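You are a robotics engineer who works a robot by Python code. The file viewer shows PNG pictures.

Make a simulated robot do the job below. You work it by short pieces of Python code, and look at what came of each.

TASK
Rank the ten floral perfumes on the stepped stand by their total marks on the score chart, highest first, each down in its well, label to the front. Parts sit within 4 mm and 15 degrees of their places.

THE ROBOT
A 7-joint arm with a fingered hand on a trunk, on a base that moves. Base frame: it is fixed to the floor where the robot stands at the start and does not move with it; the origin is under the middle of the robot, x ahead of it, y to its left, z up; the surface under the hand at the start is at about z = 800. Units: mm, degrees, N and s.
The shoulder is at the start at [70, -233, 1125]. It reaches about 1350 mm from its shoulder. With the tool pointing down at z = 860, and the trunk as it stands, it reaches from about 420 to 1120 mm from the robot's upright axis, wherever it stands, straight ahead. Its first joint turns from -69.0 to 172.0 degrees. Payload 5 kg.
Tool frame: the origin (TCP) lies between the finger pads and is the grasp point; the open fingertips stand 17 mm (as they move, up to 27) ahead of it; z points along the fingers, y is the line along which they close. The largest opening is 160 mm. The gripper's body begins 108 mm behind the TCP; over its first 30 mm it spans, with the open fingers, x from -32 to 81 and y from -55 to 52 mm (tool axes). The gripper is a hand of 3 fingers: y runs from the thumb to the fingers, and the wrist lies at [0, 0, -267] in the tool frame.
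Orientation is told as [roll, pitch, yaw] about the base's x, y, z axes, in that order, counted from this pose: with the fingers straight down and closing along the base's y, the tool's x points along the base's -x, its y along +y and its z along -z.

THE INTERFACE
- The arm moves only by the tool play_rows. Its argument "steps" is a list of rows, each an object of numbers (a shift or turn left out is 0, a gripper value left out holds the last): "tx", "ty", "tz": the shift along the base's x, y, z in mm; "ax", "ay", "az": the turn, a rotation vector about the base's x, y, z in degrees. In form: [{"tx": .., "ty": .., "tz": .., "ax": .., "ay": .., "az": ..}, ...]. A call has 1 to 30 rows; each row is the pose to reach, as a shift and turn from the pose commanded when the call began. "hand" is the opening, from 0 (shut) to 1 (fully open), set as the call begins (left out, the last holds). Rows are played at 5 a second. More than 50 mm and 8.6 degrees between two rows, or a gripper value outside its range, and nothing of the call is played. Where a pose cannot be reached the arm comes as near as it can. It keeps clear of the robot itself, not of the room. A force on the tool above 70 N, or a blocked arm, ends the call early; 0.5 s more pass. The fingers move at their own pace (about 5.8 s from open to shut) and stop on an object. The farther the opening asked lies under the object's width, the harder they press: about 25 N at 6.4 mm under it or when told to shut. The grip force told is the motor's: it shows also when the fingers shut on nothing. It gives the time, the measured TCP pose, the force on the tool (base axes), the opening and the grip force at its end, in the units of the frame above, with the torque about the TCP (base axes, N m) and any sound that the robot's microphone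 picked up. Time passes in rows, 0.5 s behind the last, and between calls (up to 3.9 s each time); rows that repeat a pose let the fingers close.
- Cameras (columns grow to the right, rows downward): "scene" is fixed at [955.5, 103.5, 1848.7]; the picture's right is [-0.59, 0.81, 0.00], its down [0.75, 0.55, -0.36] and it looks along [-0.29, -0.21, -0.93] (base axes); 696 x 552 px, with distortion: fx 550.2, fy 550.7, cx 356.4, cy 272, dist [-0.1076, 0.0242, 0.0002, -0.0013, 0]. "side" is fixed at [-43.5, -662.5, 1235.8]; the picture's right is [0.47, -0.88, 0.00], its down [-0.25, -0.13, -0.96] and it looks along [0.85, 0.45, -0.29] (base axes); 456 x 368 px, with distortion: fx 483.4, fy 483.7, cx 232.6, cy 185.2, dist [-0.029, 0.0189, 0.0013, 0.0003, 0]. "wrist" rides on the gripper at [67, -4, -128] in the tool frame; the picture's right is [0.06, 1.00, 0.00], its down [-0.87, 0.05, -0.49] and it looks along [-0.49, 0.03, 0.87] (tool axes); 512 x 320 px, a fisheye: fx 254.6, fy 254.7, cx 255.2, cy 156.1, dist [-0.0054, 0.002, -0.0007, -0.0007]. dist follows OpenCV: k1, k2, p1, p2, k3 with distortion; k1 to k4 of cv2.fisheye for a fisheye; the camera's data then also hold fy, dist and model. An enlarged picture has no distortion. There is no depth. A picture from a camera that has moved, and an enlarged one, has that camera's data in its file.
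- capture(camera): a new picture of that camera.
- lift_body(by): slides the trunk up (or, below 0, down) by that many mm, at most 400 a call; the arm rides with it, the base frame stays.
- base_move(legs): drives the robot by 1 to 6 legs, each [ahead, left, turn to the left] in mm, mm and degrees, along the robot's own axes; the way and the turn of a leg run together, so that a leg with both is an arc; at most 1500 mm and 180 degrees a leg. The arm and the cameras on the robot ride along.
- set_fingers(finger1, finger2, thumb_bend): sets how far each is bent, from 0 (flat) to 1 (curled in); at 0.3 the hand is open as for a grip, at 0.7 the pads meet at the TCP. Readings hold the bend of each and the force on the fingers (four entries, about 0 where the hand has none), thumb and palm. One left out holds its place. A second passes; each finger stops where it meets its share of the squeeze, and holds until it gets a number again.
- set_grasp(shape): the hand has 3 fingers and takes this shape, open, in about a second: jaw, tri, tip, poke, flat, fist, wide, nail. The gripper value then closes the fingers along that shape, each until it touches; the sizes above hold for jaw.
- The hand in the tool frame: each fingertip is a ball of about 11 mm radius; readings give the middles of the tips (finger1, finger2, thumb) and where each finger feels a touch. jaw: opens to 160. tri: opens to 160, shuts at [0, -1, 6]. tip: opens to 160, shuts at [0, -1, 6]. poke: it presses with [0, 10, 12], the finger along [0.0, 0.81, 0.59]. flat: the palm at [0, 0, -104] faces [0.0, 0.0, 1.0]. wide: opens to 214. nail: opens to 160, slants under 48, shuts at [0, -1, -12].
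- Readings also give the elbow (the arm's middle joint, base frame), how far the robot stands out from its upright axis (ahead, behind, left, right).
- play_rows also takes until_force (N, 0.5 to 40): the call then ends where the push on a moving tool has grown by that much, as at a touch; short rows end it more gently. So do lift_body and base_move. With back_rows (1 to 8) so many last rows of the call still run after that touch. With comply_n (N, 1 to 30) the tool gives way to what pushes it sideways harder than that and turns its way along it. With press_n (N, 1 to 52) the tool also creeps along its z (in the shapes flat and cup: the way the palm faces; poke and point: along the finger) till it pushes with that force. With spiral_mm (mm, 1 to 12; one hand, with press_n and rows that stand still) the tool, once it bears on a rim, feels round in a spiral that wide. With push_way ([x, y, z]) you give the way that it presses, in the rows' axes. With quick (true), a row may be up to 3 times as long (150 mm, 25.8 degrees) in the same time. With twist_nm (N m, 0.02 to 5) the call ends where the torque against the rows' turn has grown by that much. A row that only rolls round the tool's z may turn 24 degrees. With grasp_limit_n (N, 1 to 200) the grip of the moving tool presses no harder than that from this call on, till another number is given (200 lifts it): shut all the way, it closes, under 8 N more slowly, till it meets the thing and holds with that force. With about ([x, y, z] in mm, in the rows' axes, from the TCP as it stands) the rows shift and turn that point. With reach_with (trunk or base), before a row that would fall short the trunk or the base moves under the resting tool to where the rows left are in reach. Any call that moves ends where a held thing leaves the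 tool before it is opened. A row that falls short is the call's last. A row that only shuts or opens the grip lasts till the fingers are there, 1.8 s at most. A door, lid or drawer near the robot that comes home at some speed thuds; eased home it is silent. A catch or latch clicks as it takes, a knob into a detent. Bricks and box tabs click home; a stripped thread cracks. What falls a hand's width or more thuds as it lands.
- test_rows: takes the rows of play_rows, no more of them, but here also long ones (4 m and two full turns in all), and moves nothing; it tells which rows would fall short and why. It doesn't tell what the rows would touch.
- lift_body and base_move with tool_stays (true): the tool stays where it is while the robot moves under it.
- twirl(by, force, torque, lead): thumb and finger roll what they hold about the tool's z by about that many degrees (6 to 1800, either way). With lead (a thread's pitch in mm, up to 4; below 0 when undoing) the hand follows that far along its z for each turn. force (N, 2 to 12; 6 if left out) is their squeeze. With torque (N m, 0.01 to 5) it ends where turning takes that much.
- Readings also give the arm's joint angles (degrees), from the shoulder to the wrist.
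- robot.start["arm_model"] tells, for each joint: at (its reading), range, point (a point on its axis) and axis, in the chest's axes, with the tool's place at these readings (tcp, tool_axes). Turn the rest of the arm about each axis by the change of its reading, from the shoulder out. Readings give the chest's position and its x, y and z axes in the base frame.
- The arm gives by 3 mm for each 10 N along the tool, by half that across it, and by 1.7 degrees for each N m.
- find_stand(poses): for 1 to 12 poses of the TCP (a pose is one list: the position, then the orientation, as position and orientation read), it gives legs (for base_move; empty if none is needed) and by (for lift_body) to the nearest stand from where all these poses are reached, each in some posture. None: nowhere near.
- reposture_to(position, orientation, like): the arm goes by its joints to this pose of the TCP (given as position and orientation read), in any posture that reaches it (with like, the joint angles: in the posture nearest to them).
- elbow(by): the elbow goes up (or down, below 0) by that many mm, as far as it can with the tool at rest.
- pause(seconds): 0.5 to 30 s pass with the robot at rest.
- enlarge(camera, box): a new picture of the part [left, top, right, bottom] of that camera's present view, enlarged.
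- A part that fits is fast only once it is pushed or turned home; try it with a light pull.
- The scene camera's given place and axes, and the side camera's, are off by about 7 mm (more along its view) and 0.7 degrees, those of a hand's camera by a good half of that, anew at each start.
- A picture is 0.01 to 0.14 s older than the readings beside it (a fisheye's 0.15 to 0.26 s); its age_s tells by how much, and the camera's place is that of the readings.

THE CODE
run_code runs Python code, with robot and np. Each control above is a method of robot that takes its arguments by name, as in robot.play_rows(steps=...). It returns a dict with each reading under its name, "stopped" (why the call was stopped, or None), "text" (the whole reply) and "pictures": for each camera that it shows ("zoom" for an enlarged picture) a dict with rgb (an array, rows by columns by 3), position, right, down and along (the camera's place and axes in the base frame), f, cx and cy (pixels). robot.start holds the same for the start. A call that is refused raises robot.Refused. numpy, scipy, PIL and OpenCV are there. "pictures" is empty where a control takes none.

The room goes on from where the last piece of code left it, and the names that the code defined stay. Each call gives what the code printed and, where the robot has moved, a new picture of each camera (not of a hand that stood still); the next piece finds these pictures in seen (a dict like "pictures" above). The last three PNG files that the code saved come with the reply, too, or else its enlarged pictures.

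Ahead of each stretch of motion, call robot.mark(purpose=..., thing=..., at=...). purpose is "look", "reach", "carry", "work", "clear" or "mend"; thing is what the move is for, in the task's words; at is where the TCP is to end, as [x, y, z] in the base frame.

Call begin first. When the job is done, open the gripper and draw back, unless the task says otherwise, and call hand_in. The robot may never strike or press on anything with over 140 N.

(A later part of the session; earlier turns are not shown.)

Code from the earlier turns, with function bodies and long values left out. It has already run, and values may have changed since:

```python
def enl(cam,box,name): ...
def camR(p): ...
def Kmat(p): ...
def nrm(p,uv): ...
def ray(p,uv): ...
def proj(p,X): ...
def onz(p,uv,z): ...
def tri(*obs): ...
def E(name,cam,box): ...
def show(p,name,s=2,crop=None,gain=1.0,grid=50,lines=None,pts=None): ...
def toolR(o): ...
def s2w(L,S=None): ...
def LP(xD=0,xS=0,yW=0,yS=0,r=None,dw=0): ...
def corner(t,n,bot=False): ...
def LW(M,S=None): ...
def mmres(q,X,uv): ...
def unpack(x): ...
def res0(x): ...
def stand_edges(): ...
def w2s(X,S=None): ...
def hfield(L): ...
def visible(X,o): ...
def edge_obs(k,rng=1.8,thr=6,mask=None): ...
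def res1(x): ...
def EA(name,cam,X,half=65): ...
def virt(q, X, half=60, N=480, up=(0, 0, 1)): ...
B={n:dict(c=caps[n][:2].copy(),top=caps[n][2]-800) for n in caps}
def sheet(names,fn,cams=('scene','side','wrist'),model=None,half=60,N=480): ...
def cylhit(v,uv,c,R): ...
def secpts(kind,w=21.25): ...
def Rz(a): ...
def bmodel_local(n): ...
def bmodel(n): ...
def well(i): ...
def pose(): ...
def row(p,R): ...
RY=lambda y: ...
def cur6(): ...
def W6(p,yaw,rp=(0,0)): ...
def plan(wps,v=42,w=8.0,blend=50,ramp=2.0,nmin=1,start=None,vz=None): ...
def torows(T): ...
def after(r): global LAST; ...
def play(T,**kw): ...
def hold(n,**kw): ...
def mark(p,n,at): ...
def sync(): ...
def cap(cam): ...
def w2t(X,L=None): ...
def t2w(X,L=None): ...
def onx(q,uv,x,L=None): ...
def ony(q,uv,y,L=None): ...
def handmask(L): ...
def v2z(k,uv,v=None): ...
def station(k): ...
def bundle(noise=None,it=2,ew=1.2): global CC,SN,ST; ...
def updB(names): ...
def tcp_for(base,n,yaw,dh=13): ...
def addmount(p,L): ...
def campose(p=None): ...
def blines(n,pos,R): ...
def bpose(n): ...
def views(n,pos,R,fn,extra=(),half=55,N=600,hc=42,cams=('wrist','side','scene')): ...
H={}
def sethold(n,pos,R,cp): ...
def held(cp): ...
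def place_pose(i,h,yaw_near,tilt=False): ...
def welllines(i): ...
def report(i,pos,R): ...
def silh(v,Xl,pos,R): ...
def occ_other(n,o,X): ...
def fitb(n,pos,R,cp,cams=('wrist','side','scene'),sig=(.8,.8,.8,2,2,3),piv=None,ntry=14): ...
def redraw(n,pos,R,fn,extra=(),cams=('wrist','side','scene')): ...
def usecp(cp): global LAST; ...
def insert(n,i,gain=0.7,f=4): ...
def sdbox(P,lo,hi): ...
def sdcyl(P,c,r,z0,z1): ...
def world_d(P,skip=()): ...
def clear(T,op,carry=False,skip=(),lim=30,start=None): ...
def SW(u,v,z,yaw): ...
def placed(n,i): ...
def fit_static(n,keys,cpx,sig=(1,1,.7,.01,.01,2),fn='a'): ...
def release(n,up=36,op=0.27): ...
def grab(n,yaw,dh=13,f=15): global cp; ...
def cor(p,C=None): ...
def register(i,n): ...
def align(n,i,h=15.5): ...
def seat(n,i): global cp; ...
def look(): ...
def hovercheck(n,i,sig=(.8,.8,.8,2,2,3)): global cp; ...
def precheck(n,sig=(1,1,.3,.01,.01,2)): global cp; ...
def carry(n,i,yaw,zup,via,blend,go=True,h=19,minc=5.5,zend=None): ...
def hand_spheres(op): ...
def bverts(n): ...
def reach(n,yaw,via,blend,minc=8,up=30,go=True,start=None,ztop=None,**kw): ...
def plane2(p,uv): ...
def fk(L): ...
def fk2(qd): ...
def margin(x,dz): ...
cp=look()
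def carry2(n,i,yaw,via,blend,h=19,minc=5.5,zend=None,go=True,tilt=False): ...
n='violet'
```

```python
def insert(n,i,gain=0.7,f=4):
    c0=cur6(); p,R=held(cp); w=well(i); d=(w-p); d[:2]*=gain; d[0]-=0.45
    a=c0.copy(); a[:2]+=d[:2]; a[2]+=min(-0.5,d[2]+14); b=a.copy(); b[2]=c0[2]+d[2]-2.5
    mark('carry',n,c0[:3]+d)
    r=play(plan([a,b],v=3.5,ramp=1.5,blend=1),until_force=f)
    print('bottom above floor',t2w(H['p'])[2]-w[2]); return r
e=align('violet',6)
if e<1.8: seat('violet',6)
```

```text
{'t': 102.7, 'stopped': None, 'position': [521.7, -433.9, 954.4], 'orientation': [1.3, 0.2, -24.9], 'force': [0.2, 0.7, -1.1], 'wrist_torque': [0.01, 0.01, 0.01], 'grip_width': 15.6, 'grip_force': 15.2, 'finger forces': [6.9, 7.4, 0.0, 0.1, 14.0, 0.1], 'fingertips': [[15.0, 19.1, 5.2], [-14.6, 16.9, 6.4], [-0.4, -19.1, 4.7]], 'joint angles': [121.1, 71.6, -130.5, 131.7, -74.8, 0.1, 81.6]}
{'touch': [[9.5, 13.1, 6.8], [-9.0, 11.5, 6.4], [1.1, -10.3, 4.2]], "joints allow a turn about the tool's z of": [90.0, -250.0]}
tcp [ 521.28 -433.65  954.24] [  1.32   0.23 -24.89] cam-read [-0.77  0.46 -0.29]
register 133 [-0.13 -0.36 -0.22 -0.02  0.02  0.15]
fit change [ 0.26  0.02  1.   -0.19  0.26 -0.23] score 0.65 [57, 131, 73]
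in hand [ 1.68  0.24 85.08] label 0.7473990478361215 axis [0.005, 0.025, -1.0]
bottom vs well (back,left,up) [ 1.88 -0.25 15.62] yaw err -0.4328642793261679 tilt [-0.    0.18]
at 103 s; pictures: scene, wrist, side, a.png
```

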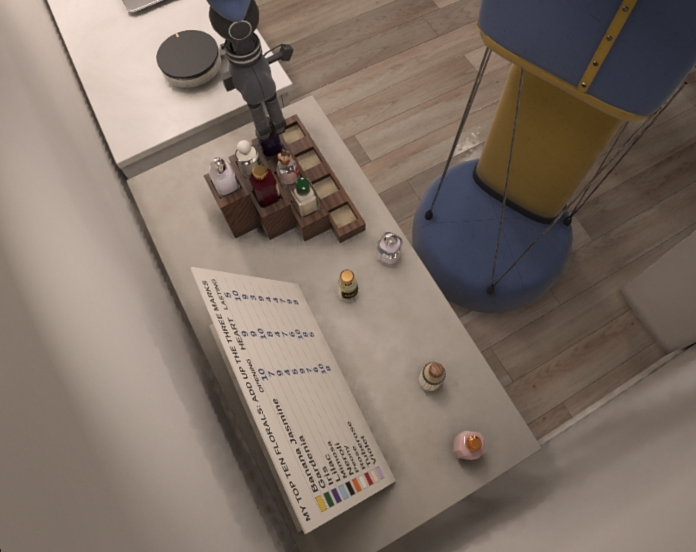

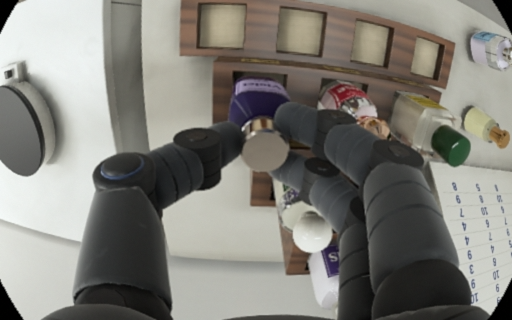

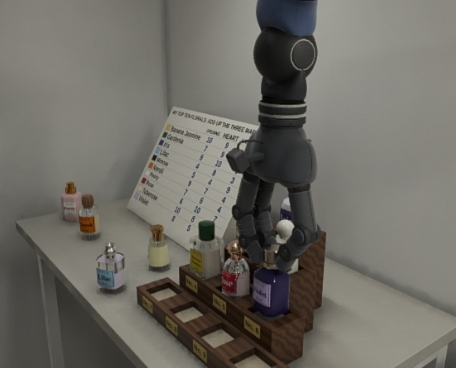

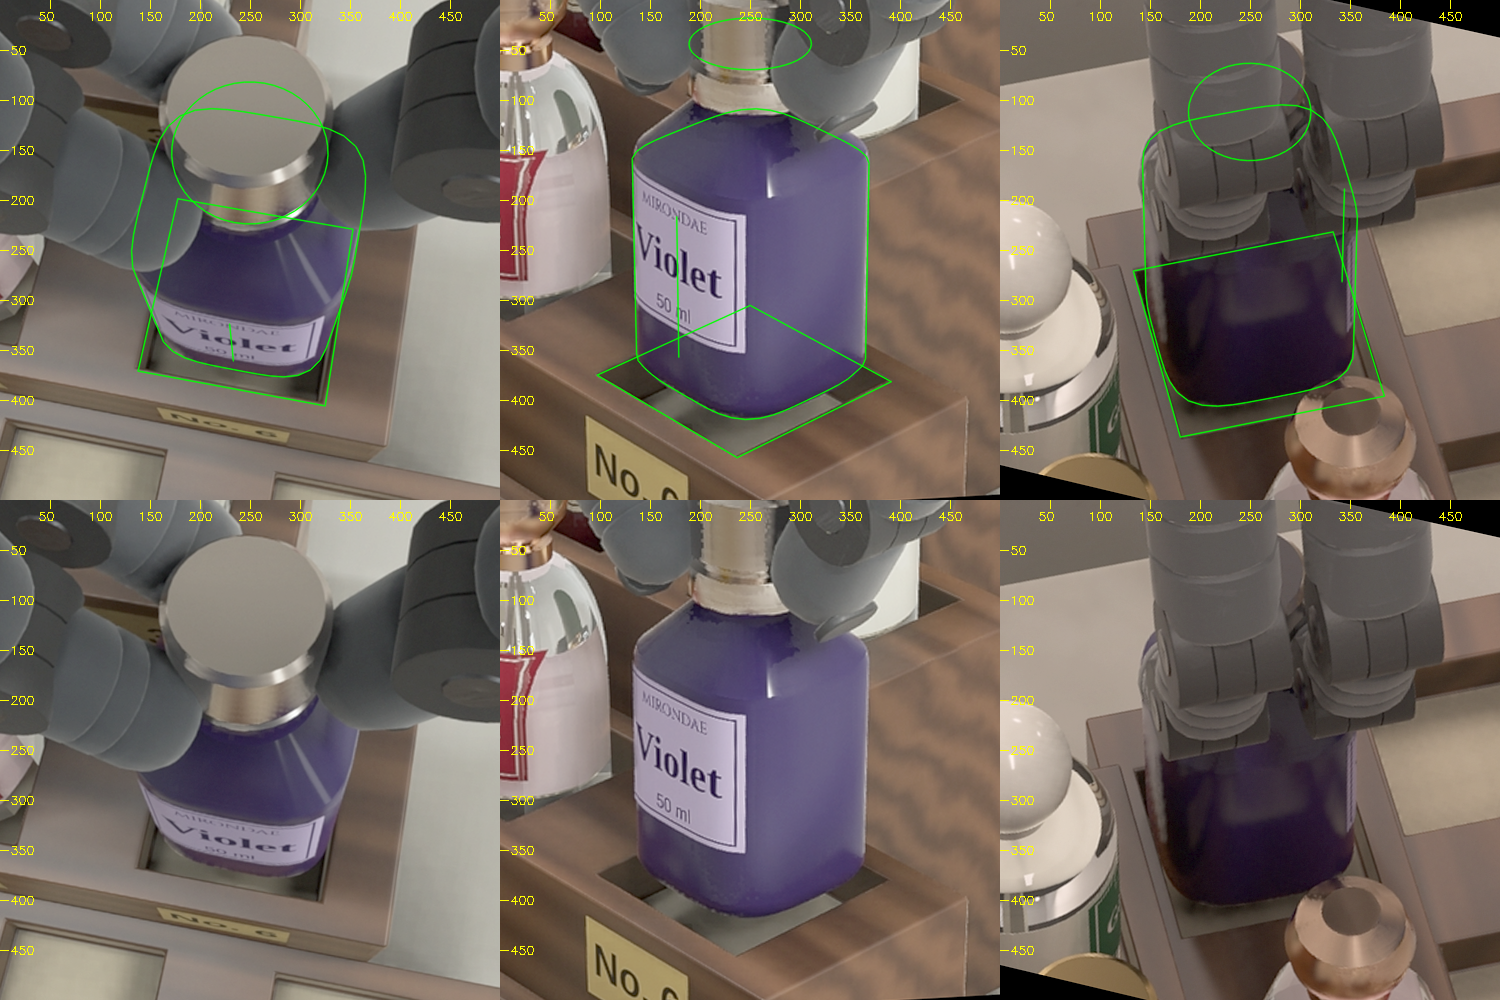

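```python
r=insert('violet',6,gain=0.8); cp=look(); views('violet',*held(cp),'b',extra=welllines(6),hc=40,half=62,N=500); report(6,*held(cp))
```

```text
{'t': 104.7, 'stopped': "stopped in row 7: the force on the tool changed by as much as was asked; the commanded pose now lies on the row's line, as far along as the tool got", 'position': [520.4, -432.8, 940.2], 'orientation': [1.3, 0.2, -24.9], 'force': [-1.2, 0.0, -0.4], 'wrist_torque': [0.02, 0.0, 0.0], 'grip_width': 15.6, 'grip_force': 15.1, 'finger forces': [7.2, 7.8, 0.1, 0.0, 14.2, 0.1], 'fingertips': [[15.0, 19.1, 5.2], [-14.6, 16.9, 6.4], [-0.5, -19.0, 3.3]], 'joint angles': [119.2, 71.4, -130.6, 131.4, -73.6, -1.4, 81.3]}
{'touch': [[9.2, 13.0, 6.8], [-9.0, 11.1, 6.1], [0.7, -10.2, 5.3]], "joints allow a turn about the tool's z of": [90.0, -250.0], 'stopped in row 7': "the force on the tool changed by as much as was asked; the commanded pose now lies on the row's line, as far along as the tool got"}
bottom above floor 1.7122690098019575
tcp [ 520.59 -432.87  940.29] [  1.31   0.2  -24.83] cam-read [ 0.34 -0.13  0.17]
bottom vs well (back,left,up) [1.87 0.45 1.8 ] yaw err -0.5099821126665915 tilt [-0.06  0.11]
at 105 s; pictures: scene, wrist, side, b.png
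```

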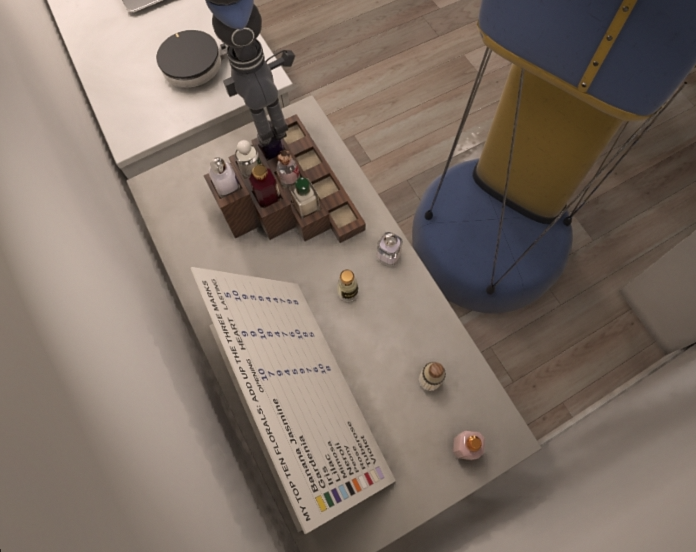

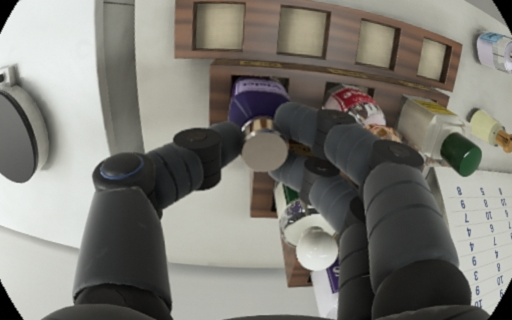

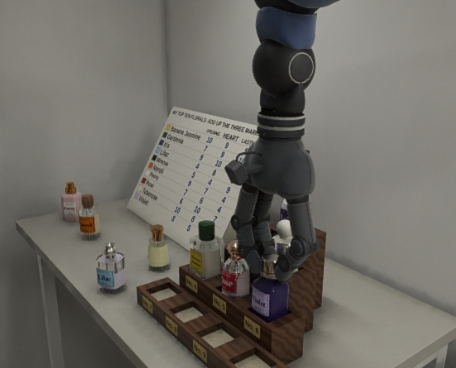

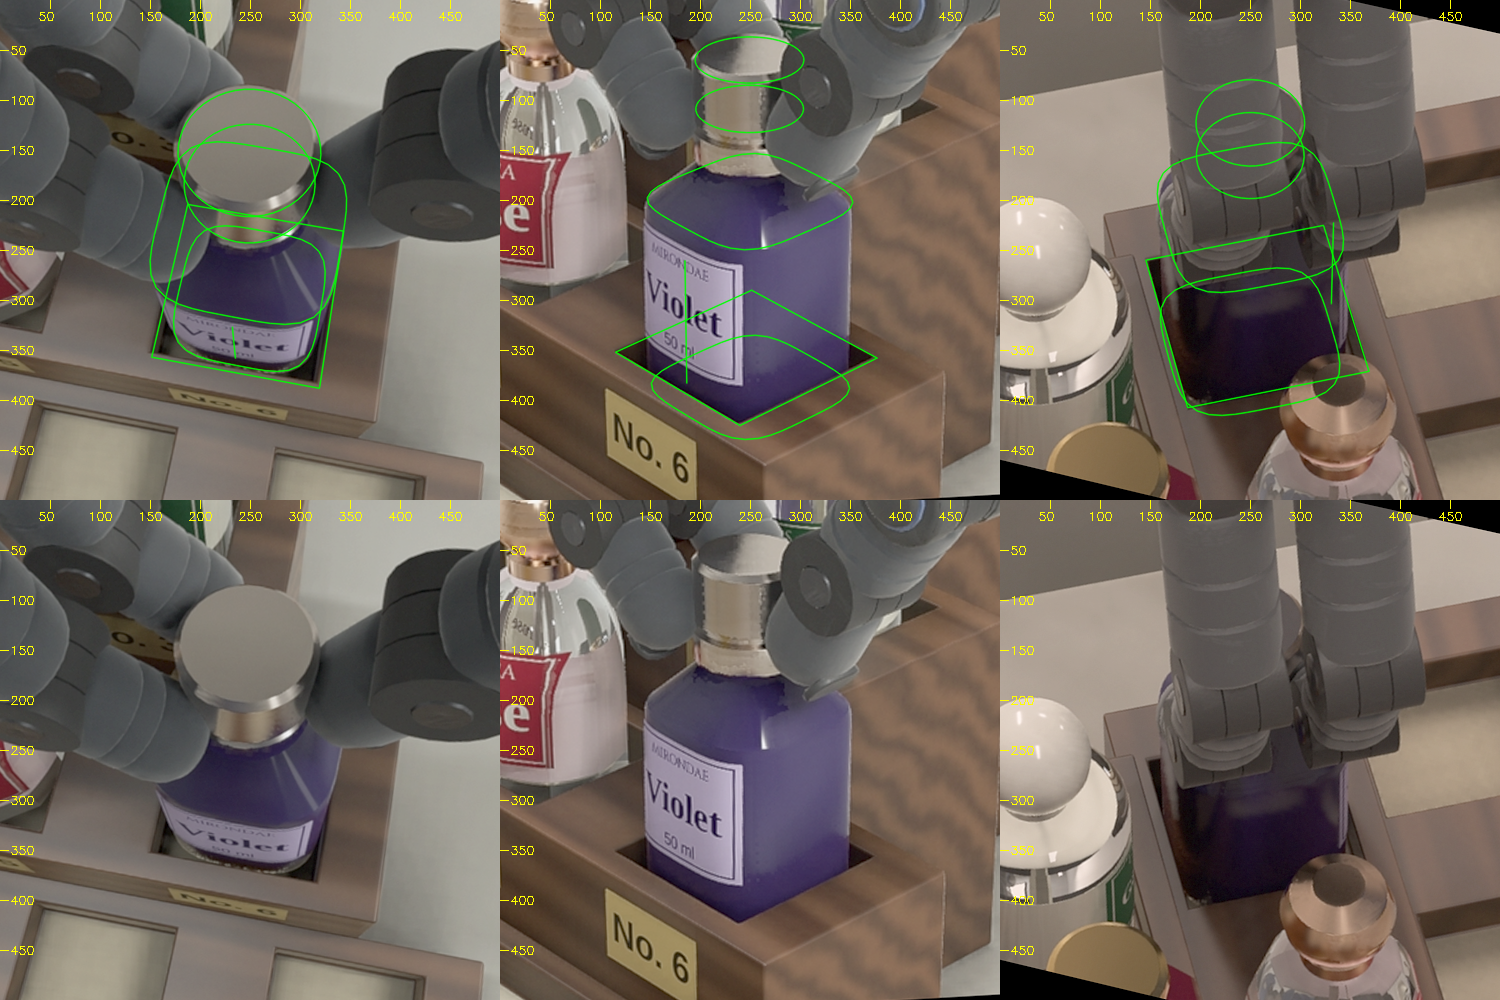

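```python
placed('violet',6); release('violet',up=40,op=0.23)
pp,ll=reach('neroli',21,[SW(50,-40,1010,-24)],[30,40],up=0,minc=5,ztop=995)
```

```text
{'t': 107.2, 'stopped': None, 'position': [521.2, -432.1, 980.1], 'orientation': [1.3, 0.2, -24.9], 'force': [-0.6, 0.2, -0.4], 'wrist_torque': [0.03, 0.01, -0.01], 'grip_width': 35.7, 'grip_force': 0.0, 'finger forces': [0.0, 0.0, 0.0, 0.0, 0.1, 0.0], 'fingertips': [[14.9, 28.6, 4.8], [-14.7, 28.3, 7.6], [-0.3, -29.5, 5.0]], 'joint angles': [122.3, 72.1, -127.8, 132.4, -77.6, 2.5, 82.1]}
{"joints allow a turn about the tool's z of": [90.0, -250.0]}
rows 19 clearances {('hand', 'violet'): (21.5, 0.0), ('hand', 'neroli'): (6.8, 19.0), ('hand', 'gardenia'): (17.8, 0.0)}
{'t': 112.1, 'stopped': None, 'position': [718.6, 104.8, 892.4], 'orientation': [0.4, 0.0, 21.3], 'force': [-0.1, -0.3, 0.5], 'wrist_torque': [0.0, 0.0, -0.03], 'grip_width': 41.9, 'grip_force': 0.0, 'finger forces': [0.0, 0.0, 0.1, 0.0, 0.0, 0.0], 'fingertips': [[14.9, 32.7, 5.7], [-15.1, 32.1, 6.8], [0.7, -33.7, 4.3]], 'joint angles': [103.4, 6.9, -119.1, 97.2, -60.9, 9.8, 68.3]}
{"joints allow a turn about the tool's z of": [110.0, -250.0]}
tcp [718.78 104.01 892.47] [ 0.46  0.04 21.24] cam-read [ 0.32 -1.44  0.13]
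fit change [ 1.72  0.19  0.05  0.   -0.    0.  ] score 0.57 [59]
neroli [719.45 105.27 799.85] 201.00000579240668 cap in tool [-1.09  0.9   4.63]
at 112 s; pictures: scene, wrist, side, a.png
```

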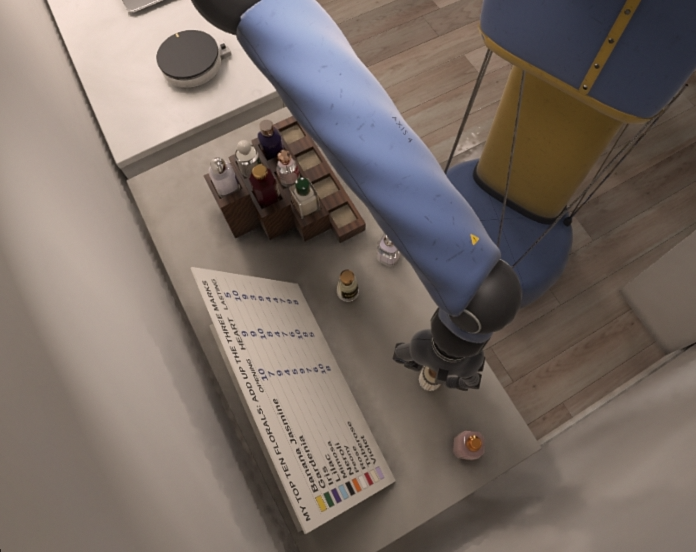

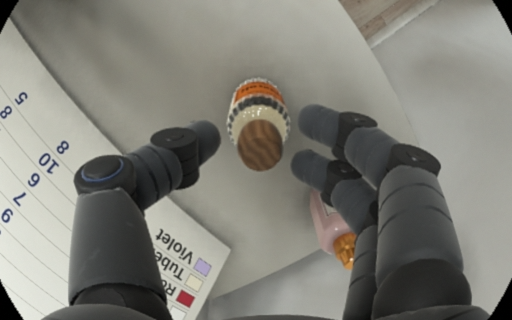

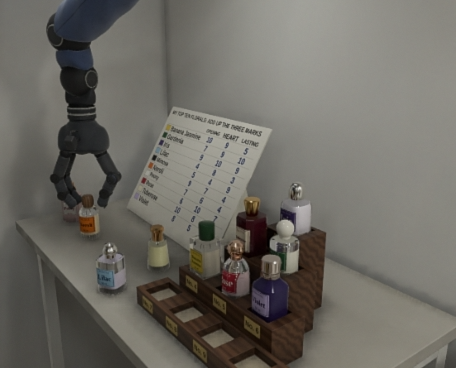

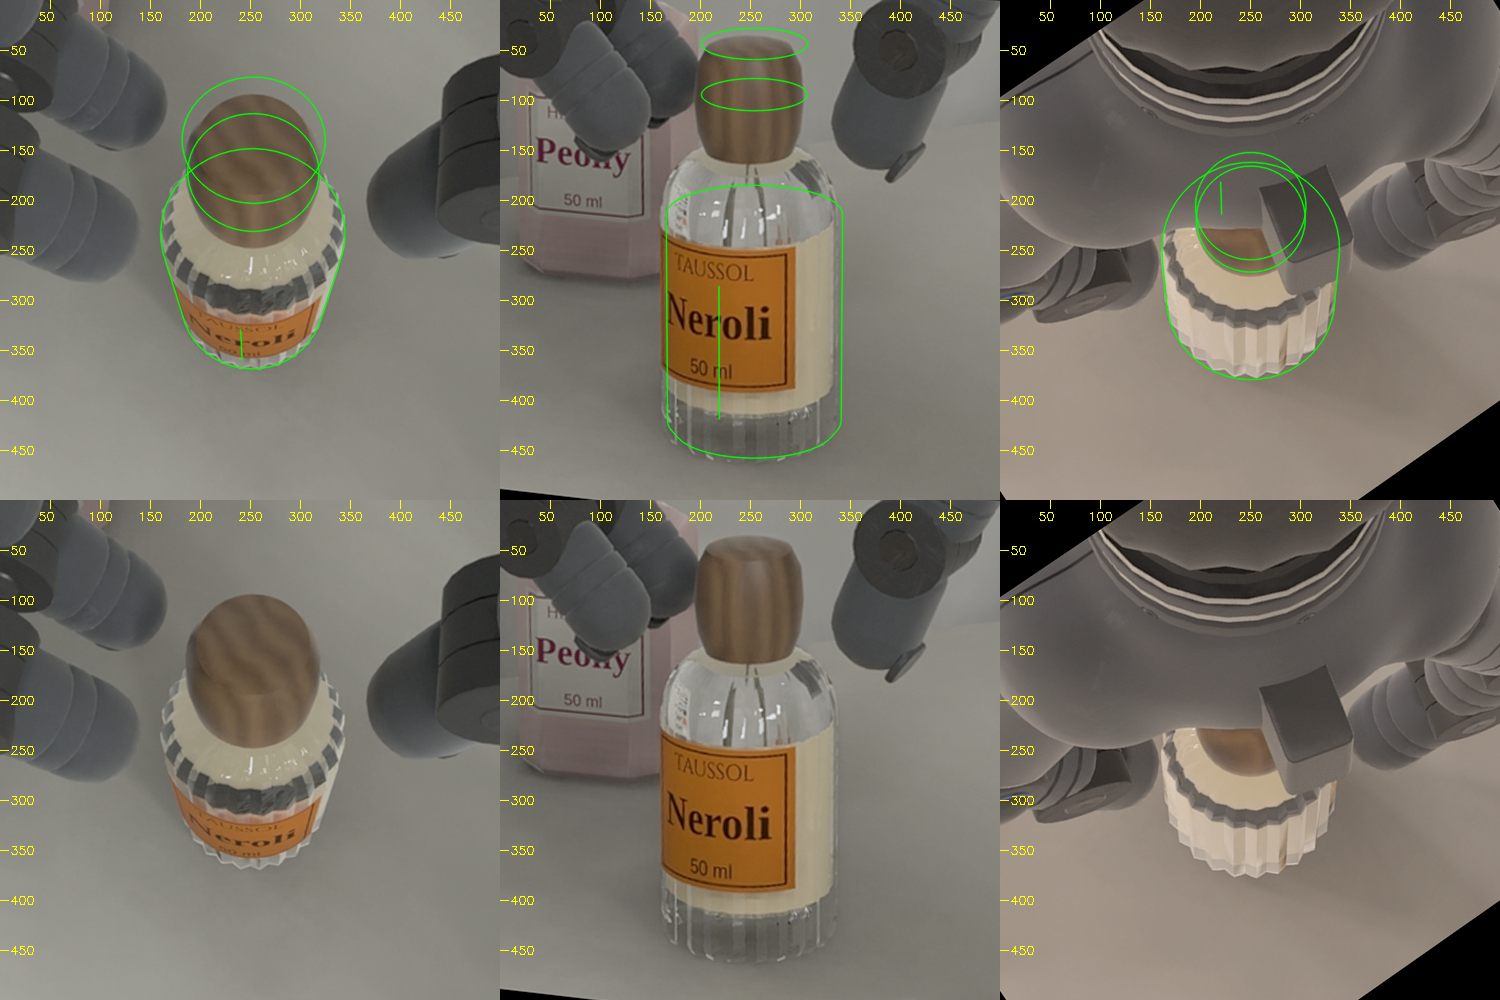

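```python
def close(n,f=15):
    global cp
    r=hold(3,hand=0.0,grasp_limit_n=f); ff=r['finger forces']
    cp=look(); sethold(n,*bpose(n),cp); views(n,*held(cp),'b',N=500)
    assert min(ff[0],ff[1],ff[4])>2 and 6<r['grip_width']<23
n='neroli'; B[n].update(c=np.array([718.8,105.2]),lab=200.5)
close(n)
carry(n,7,-25,1015,[],[70,50],zend=1015)
```

```text
{'t': 115.4, 'stopped': None, 'position': [718.1, 104.7, 892.1], 'orientation': [0.4, 0.0, 21.3], 'force': [-0.4, -0.9, -0.7], 'wrist_torque': [-0.01, -0.01, 0.02], 'grip_width': 15.6, 'grip_force': 13.8, 'finger forces': [6.2, 6.8, 0.1, 0.0, 12.0, 0.1], 'fingertips': [[15.4, 15.3, 5.7], [-15.3, 17.2, 6.1], [0.2, -20.0, 5.5]], 'joint angles': [103.4, 6.9, -119.1, 97.3, -61.0, 9.7, 68.3]}
{'mean force': [0.05, 0.05, -0.03], 'touch': [[8.8, 9.1, 4.2], [-10.3, 11.4, 4.7], [-0.8, -12.0, 3.2]], "joints allow a turn about the tool's z of": [110.0, -250.0]}
tcp [718.26 103.94 892.16] [ 0.46  0.05 21.25] cam-read [ 0.29 -1.38  0.11]
in hand [-1.03  0.25 92.37] label 0.74690823143961 axis [0.001, 0.008, -1.0]
rows 16 clearances {('hand', 'banana'): (27.9, 16.0), ('bottle', 'stand'): (6.5, 16.0), ('bottle', 'banana'): (23.1, 14.5)}
every row is in reach
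{'t': 119.1, 'stopped': None, 'position': [544.9, -227.1, 929.9], 'orientation': [-0.2, 0.3, -24.4], 'force': [0.6, 0.0, -1.3], 'wrist_torque': [-0.03, 0.01, 0.02], 'grip_width': 14.9, 'grip_force': 15.0, 'finger forces': [7.0, 7.8, 0.0, 0.0, 13.5, 0.0], 'fingertips': [[15.4, 15.3, 5.7], [-15.3, 17.2, 6.1], [0.2, -20.0, 5.5]], 'joint angles': [109.4, 45.0, -122.4, 133.2, -67.8, -2.1, 108.3]}
{'touch': [[9.1, 8.5, 4.6], [-10.1, 10.2, 4.6], [-0.3, -12.5, 3.4]], "joints allow a turn about the tool's z of": [60.0, -280.0]}
tcp [ 545.03 -227.94  929.65] [ -0.23   0.33 -24.42] cam-read [ 0.24 -1.53 -0.45]
register 57 [-0.28 -0.37 -0.41 -0.15  0.08 -0.03]
fit change [-1.18  0.83  1.09  0.2   0.36 -0.  ] score 0.53 [58, 137, 60]
in hand [ 1.03  0.56 91.28] label 0.7443095300784208 axis [-0.006, 0.007, -1.0]
bottom vs well (back,left,up) [-1.09 -3.61 20.  ] yaw err -0.17017024451126872 tilt [0.87 0.74]
at 119 s; pictures: scene, wrist, side, b.png, a.png
```

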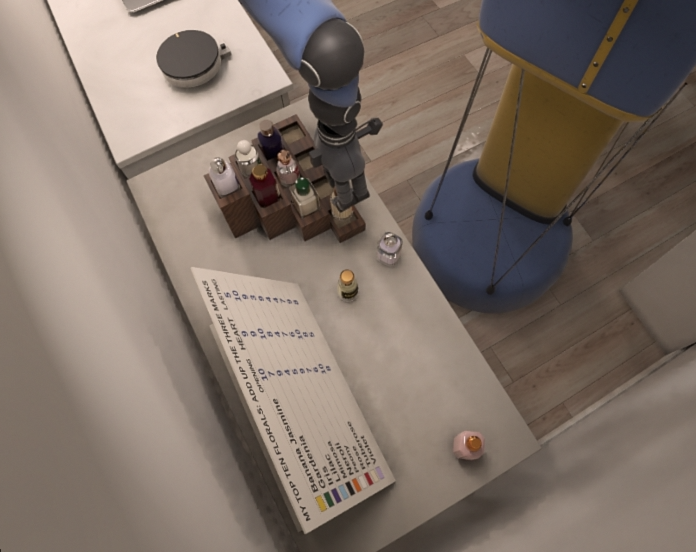

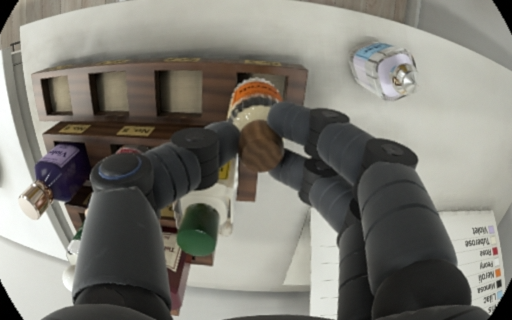

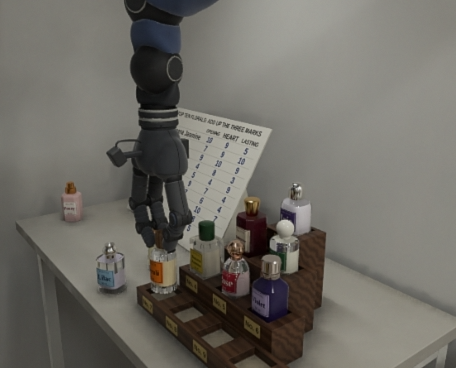

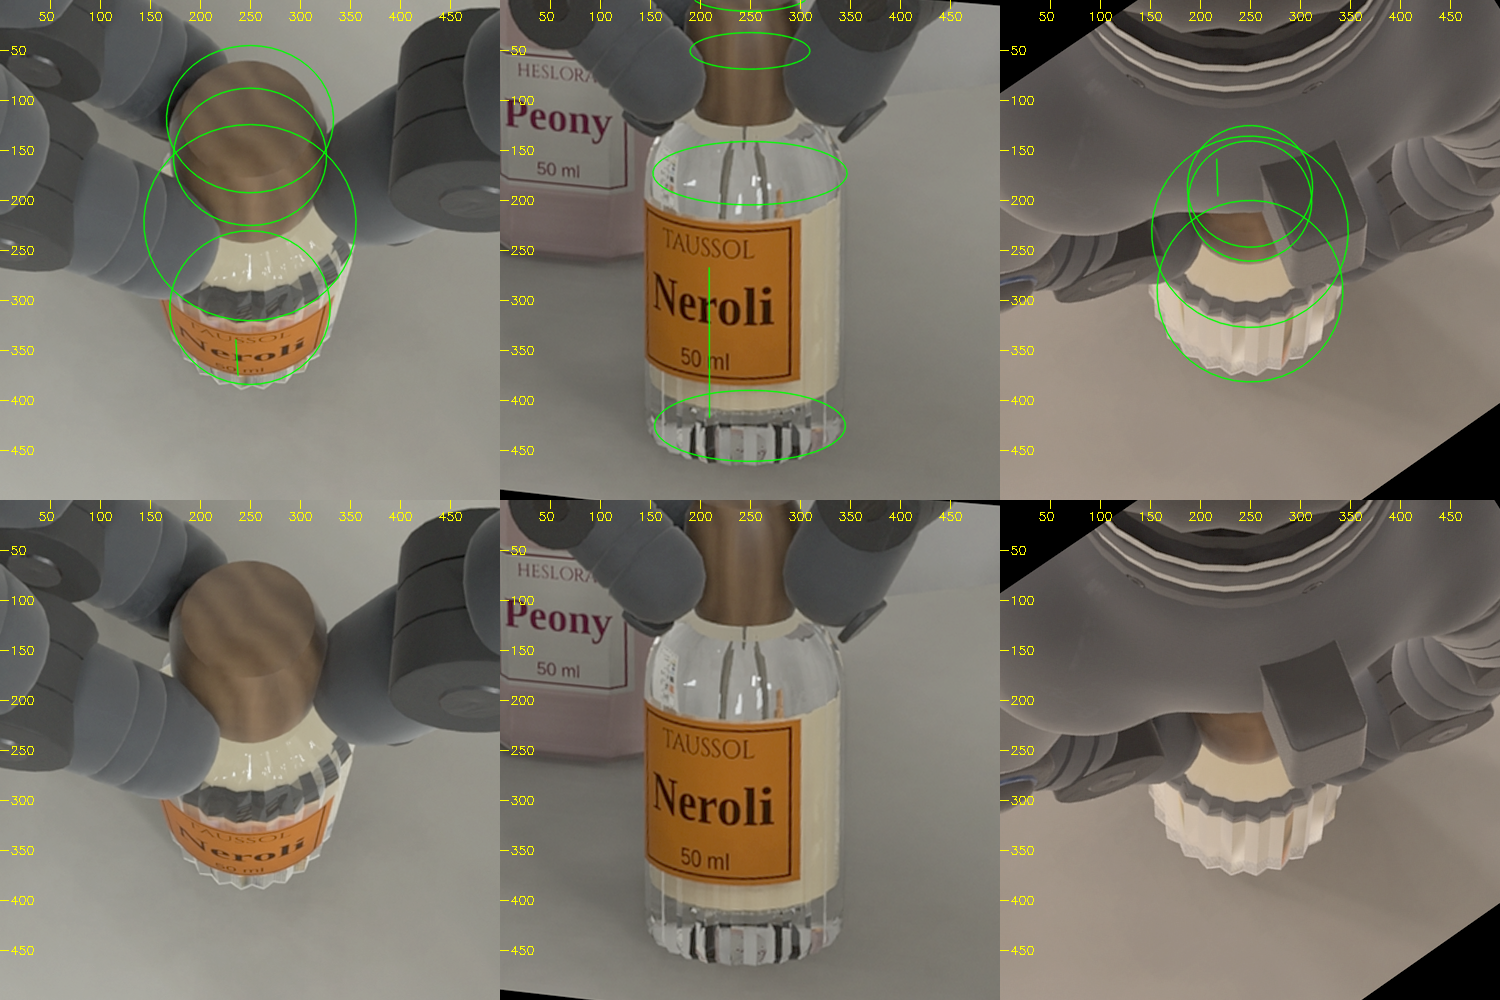

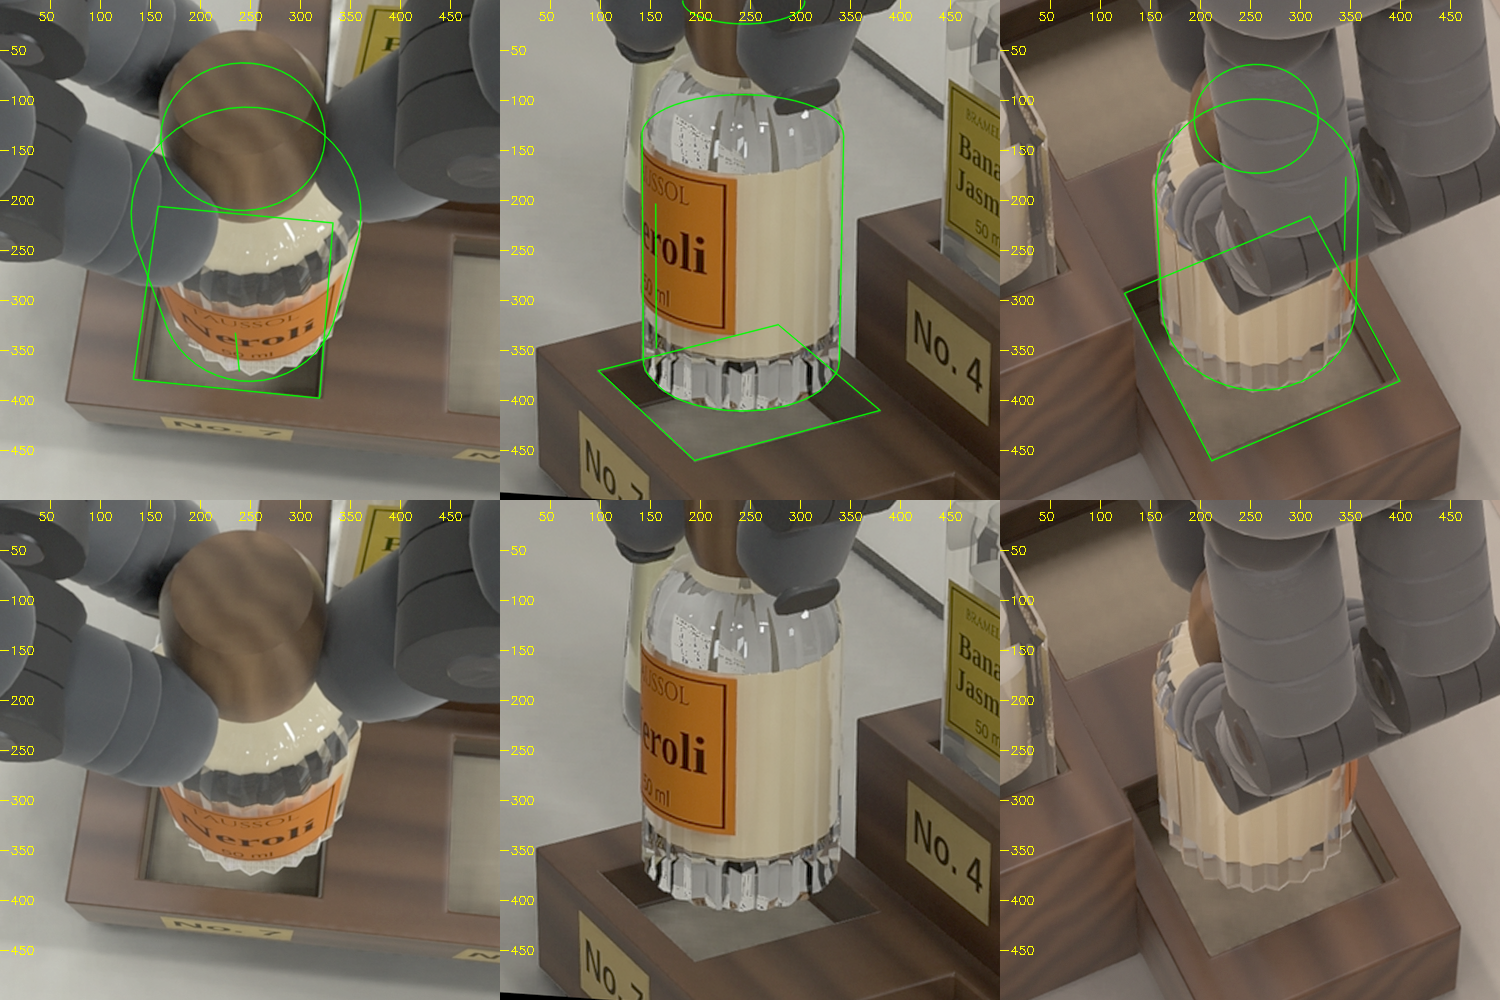

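```python
H['R']=H['R']@Rz(3)
e=align('neroli',7)
if e<2.2: seat('neroli',7)
```

```text
{'t': 120.0, 'stopped': None, 'position': [544.4, -225.1, 924.4], 'orientation': [0.4, -0.6, -27.0], 'force': [0.8, -0.1, -1.5], 'wrist_torque': [0.0, -0.01, -0.04], 'grip_width': 15.2, 'grip_force': 15.3, 'finger forces': [7.0, 7.9, 0.0, 0.0, 13.6, 0.0], 'fingertips': [[15.1, 14.8, 5.5], [-14.8, 15.4, 6.1], [0.2, -20.0, 5.5]], 'joint angles': [108.8, 45.0, -122.3, 133.8, -67.5, -4.0, 111.3]}
{'touch': [[8.9, 9.0, 4.6], [-10.0, 10.2, 4.4], [-0.6, -11.2, 3.1]], "joints allow a turn about the tool's z of": [60.0, -280.0]}
tcp [ 544.57 -224.54  924.79] [  0.4   -0.61 -26.94] cam-read [0.32 1.02 0.71]
register 59 [-0.27  0.11 -0.37 -0.04  0.08 -0.01]
fit change [-0.16 -0.17 -0.28 -0.29 -0.11 -0.  ] score 0.62 [57, 136, 64]
in hand [ 0.74  0.03 91.56] label -2.2578444667458872 axis [-0.002, 0.011, -1.0]
bottom vs well (back,left,up) [-0.69  0.9  15.71] yaw err 0.3936625072435618 tilt [-0.44  0.31]
{'t': 122.0, 'stopped': "stopped in row 7: the force on the tool changed by as much as was asked; the commanded pose now lies on the row's line, as far along as the tool got", 'position': [545.4, -223.5, 909.8], 'orientation': [0.4, -0.6, -27.0], 'force': [1.2, -0.9, -1.0], 'wrist_torque': [0.01, 0.01, 0.01], 'grip_width': 15.3, 'grip_force': 14.7, 'finger forces': [7.2, 8.3, 0.1, 0.0, 13.8, 0.0], 'fingertips': [[15.2, 13.7, 4.9], [-14.8, 15.4, 6.1], [0.2, -20.0, 5.5]], 'joint angles': [107.2, 44.9, -122.6, 133.1, -67.0, -5.5, 110.8]}
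{'touch': [[8.8, 9.0, 3.0], [-10.6, 10.2, 4.8], [-1.0, -12.4, 2.9]], "joints allow a turn about the tool's z of": [60.0, -280.0], 'stopped in row 7': "the force on the tool changed by as much as was asked; the commanded pose now lies on the row's line, as far along as the tool got"}
bottom above floor 0.06675972034440747
tcp [ 545.02 -224.17  910.54] [  0.4   -0.6  -26.94] cam-read [-0.68 -1.22  1.35]
bottom vs well (back,left,up) [-0.17  1.52  0.81] yaw err 0.39317167273787845 tilt [-0.46  0.24]
at 122 s; pictures: scene, wrist, side, a.png, b.png
```

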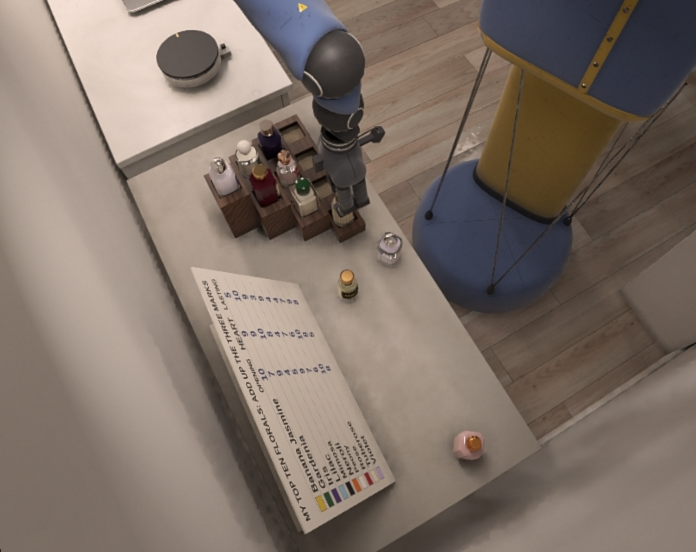

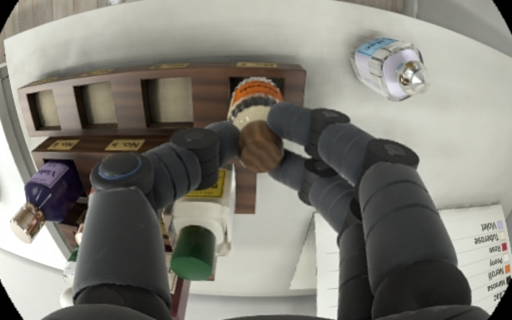

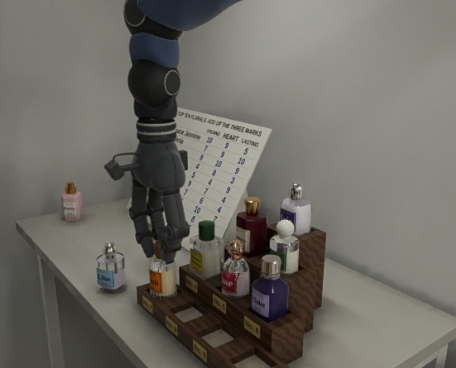

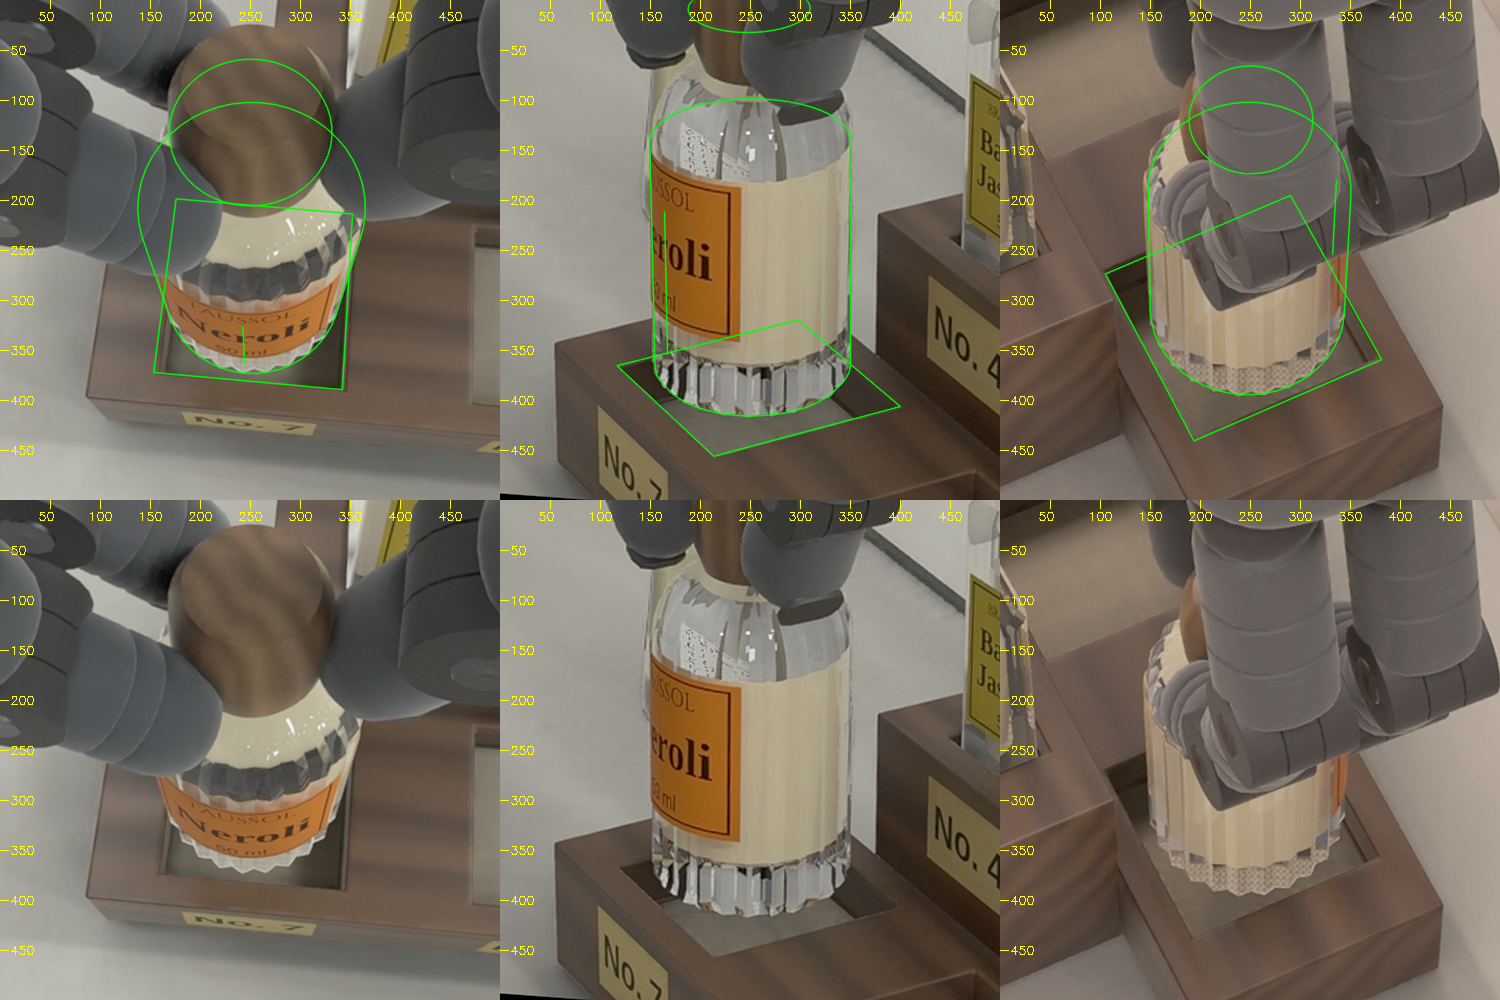

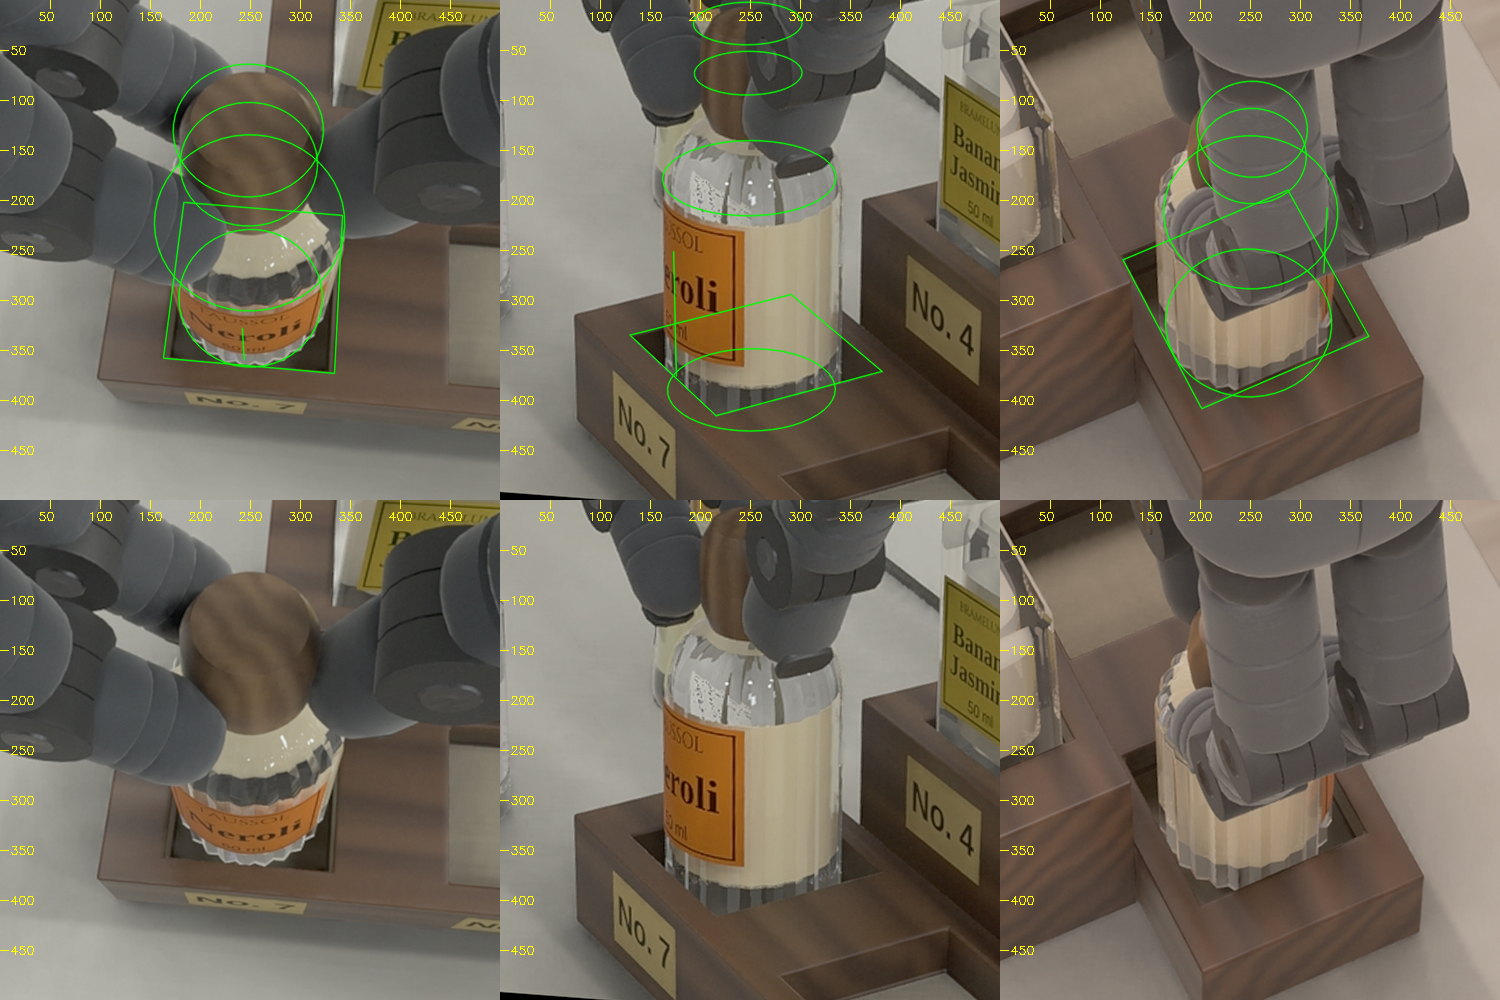

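```python
placed('neroli',7); release('neroli',up=36)
pp,ll=reach('mimosa',63.5,[SW(35,150,965,-15)],[20,35],up=-1.5,minc=5,ztop=955)
```

```text
{'t': 124.4, 'stopped': None, 'position': [545.9, -225.6, 946.2], 'orientation': [0.5, -0.6, -27.0], 'force': [1.0, 0.3, -0.6], 'wrist_torque': [0.03, 0.0, 0.01], 'grip_width': 41.8, 'grip_force': 0.0, 'finger forces': [0.0, 0.1, 0.0, 0.1, 0.0, 0.0], 'fingertips': [[14.9, 32.1, 6.6], [-15.2, 32.7, 7.3], [-0.7, -34.5, 5.3]], 'joint angles': [110.1, 45.7, -120.6, 134.3, -69.0, -1.9, 111.6]}
{"joints allow a turn about the tool's z of": [60.0, -280.0]}
rows 15 clearances {('hand', 'mimosa'): (5.6, 15.0), ('hand', 'neroli'): (14.8, 1.0)}
{'t': 127.8, 'stopped': None, 'position': [665.3, -126.7, 876.7], 'orientation': [0.1, -0.3, 63.4], 'force': [-0.4, 1.1, 1.1], 'wrist_torque': [0.03, 0.02, -0.03], 'grip_width': 41.8, 'grip_force': 0.0, 'finger forces': [0.1, 0.0, 0.1, 0.1, 0.0, 0.1], 'fingertips': [[14.9, 32.1, 6.6], [-15.2, 32.7, 7.3], [-0.7, -34.5, 5.3]], 'joint angles': [105.2, 29.5, -124.2, 114.8, -60.3, 1.0, 18.2]}
{"joints allow a turn about the tool's z of": [160.0, -190.0]}
tcp [ 665.88 -125.74  876.6 ] [ 0.09 -0.36 63.43] cam-read [ 1.06  1.74 -0.18]
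fit change [ 0.55 -1.15  0.04 -0.   -0.    0.  ] score 0.7 [72]
mimosa [ 666.09 -126.94  799.84] 63.50015369184387 cap in tool [ 1.01 -0.73  3.75]
at 128 s; pictures: scene, wrist, side, a.png
```

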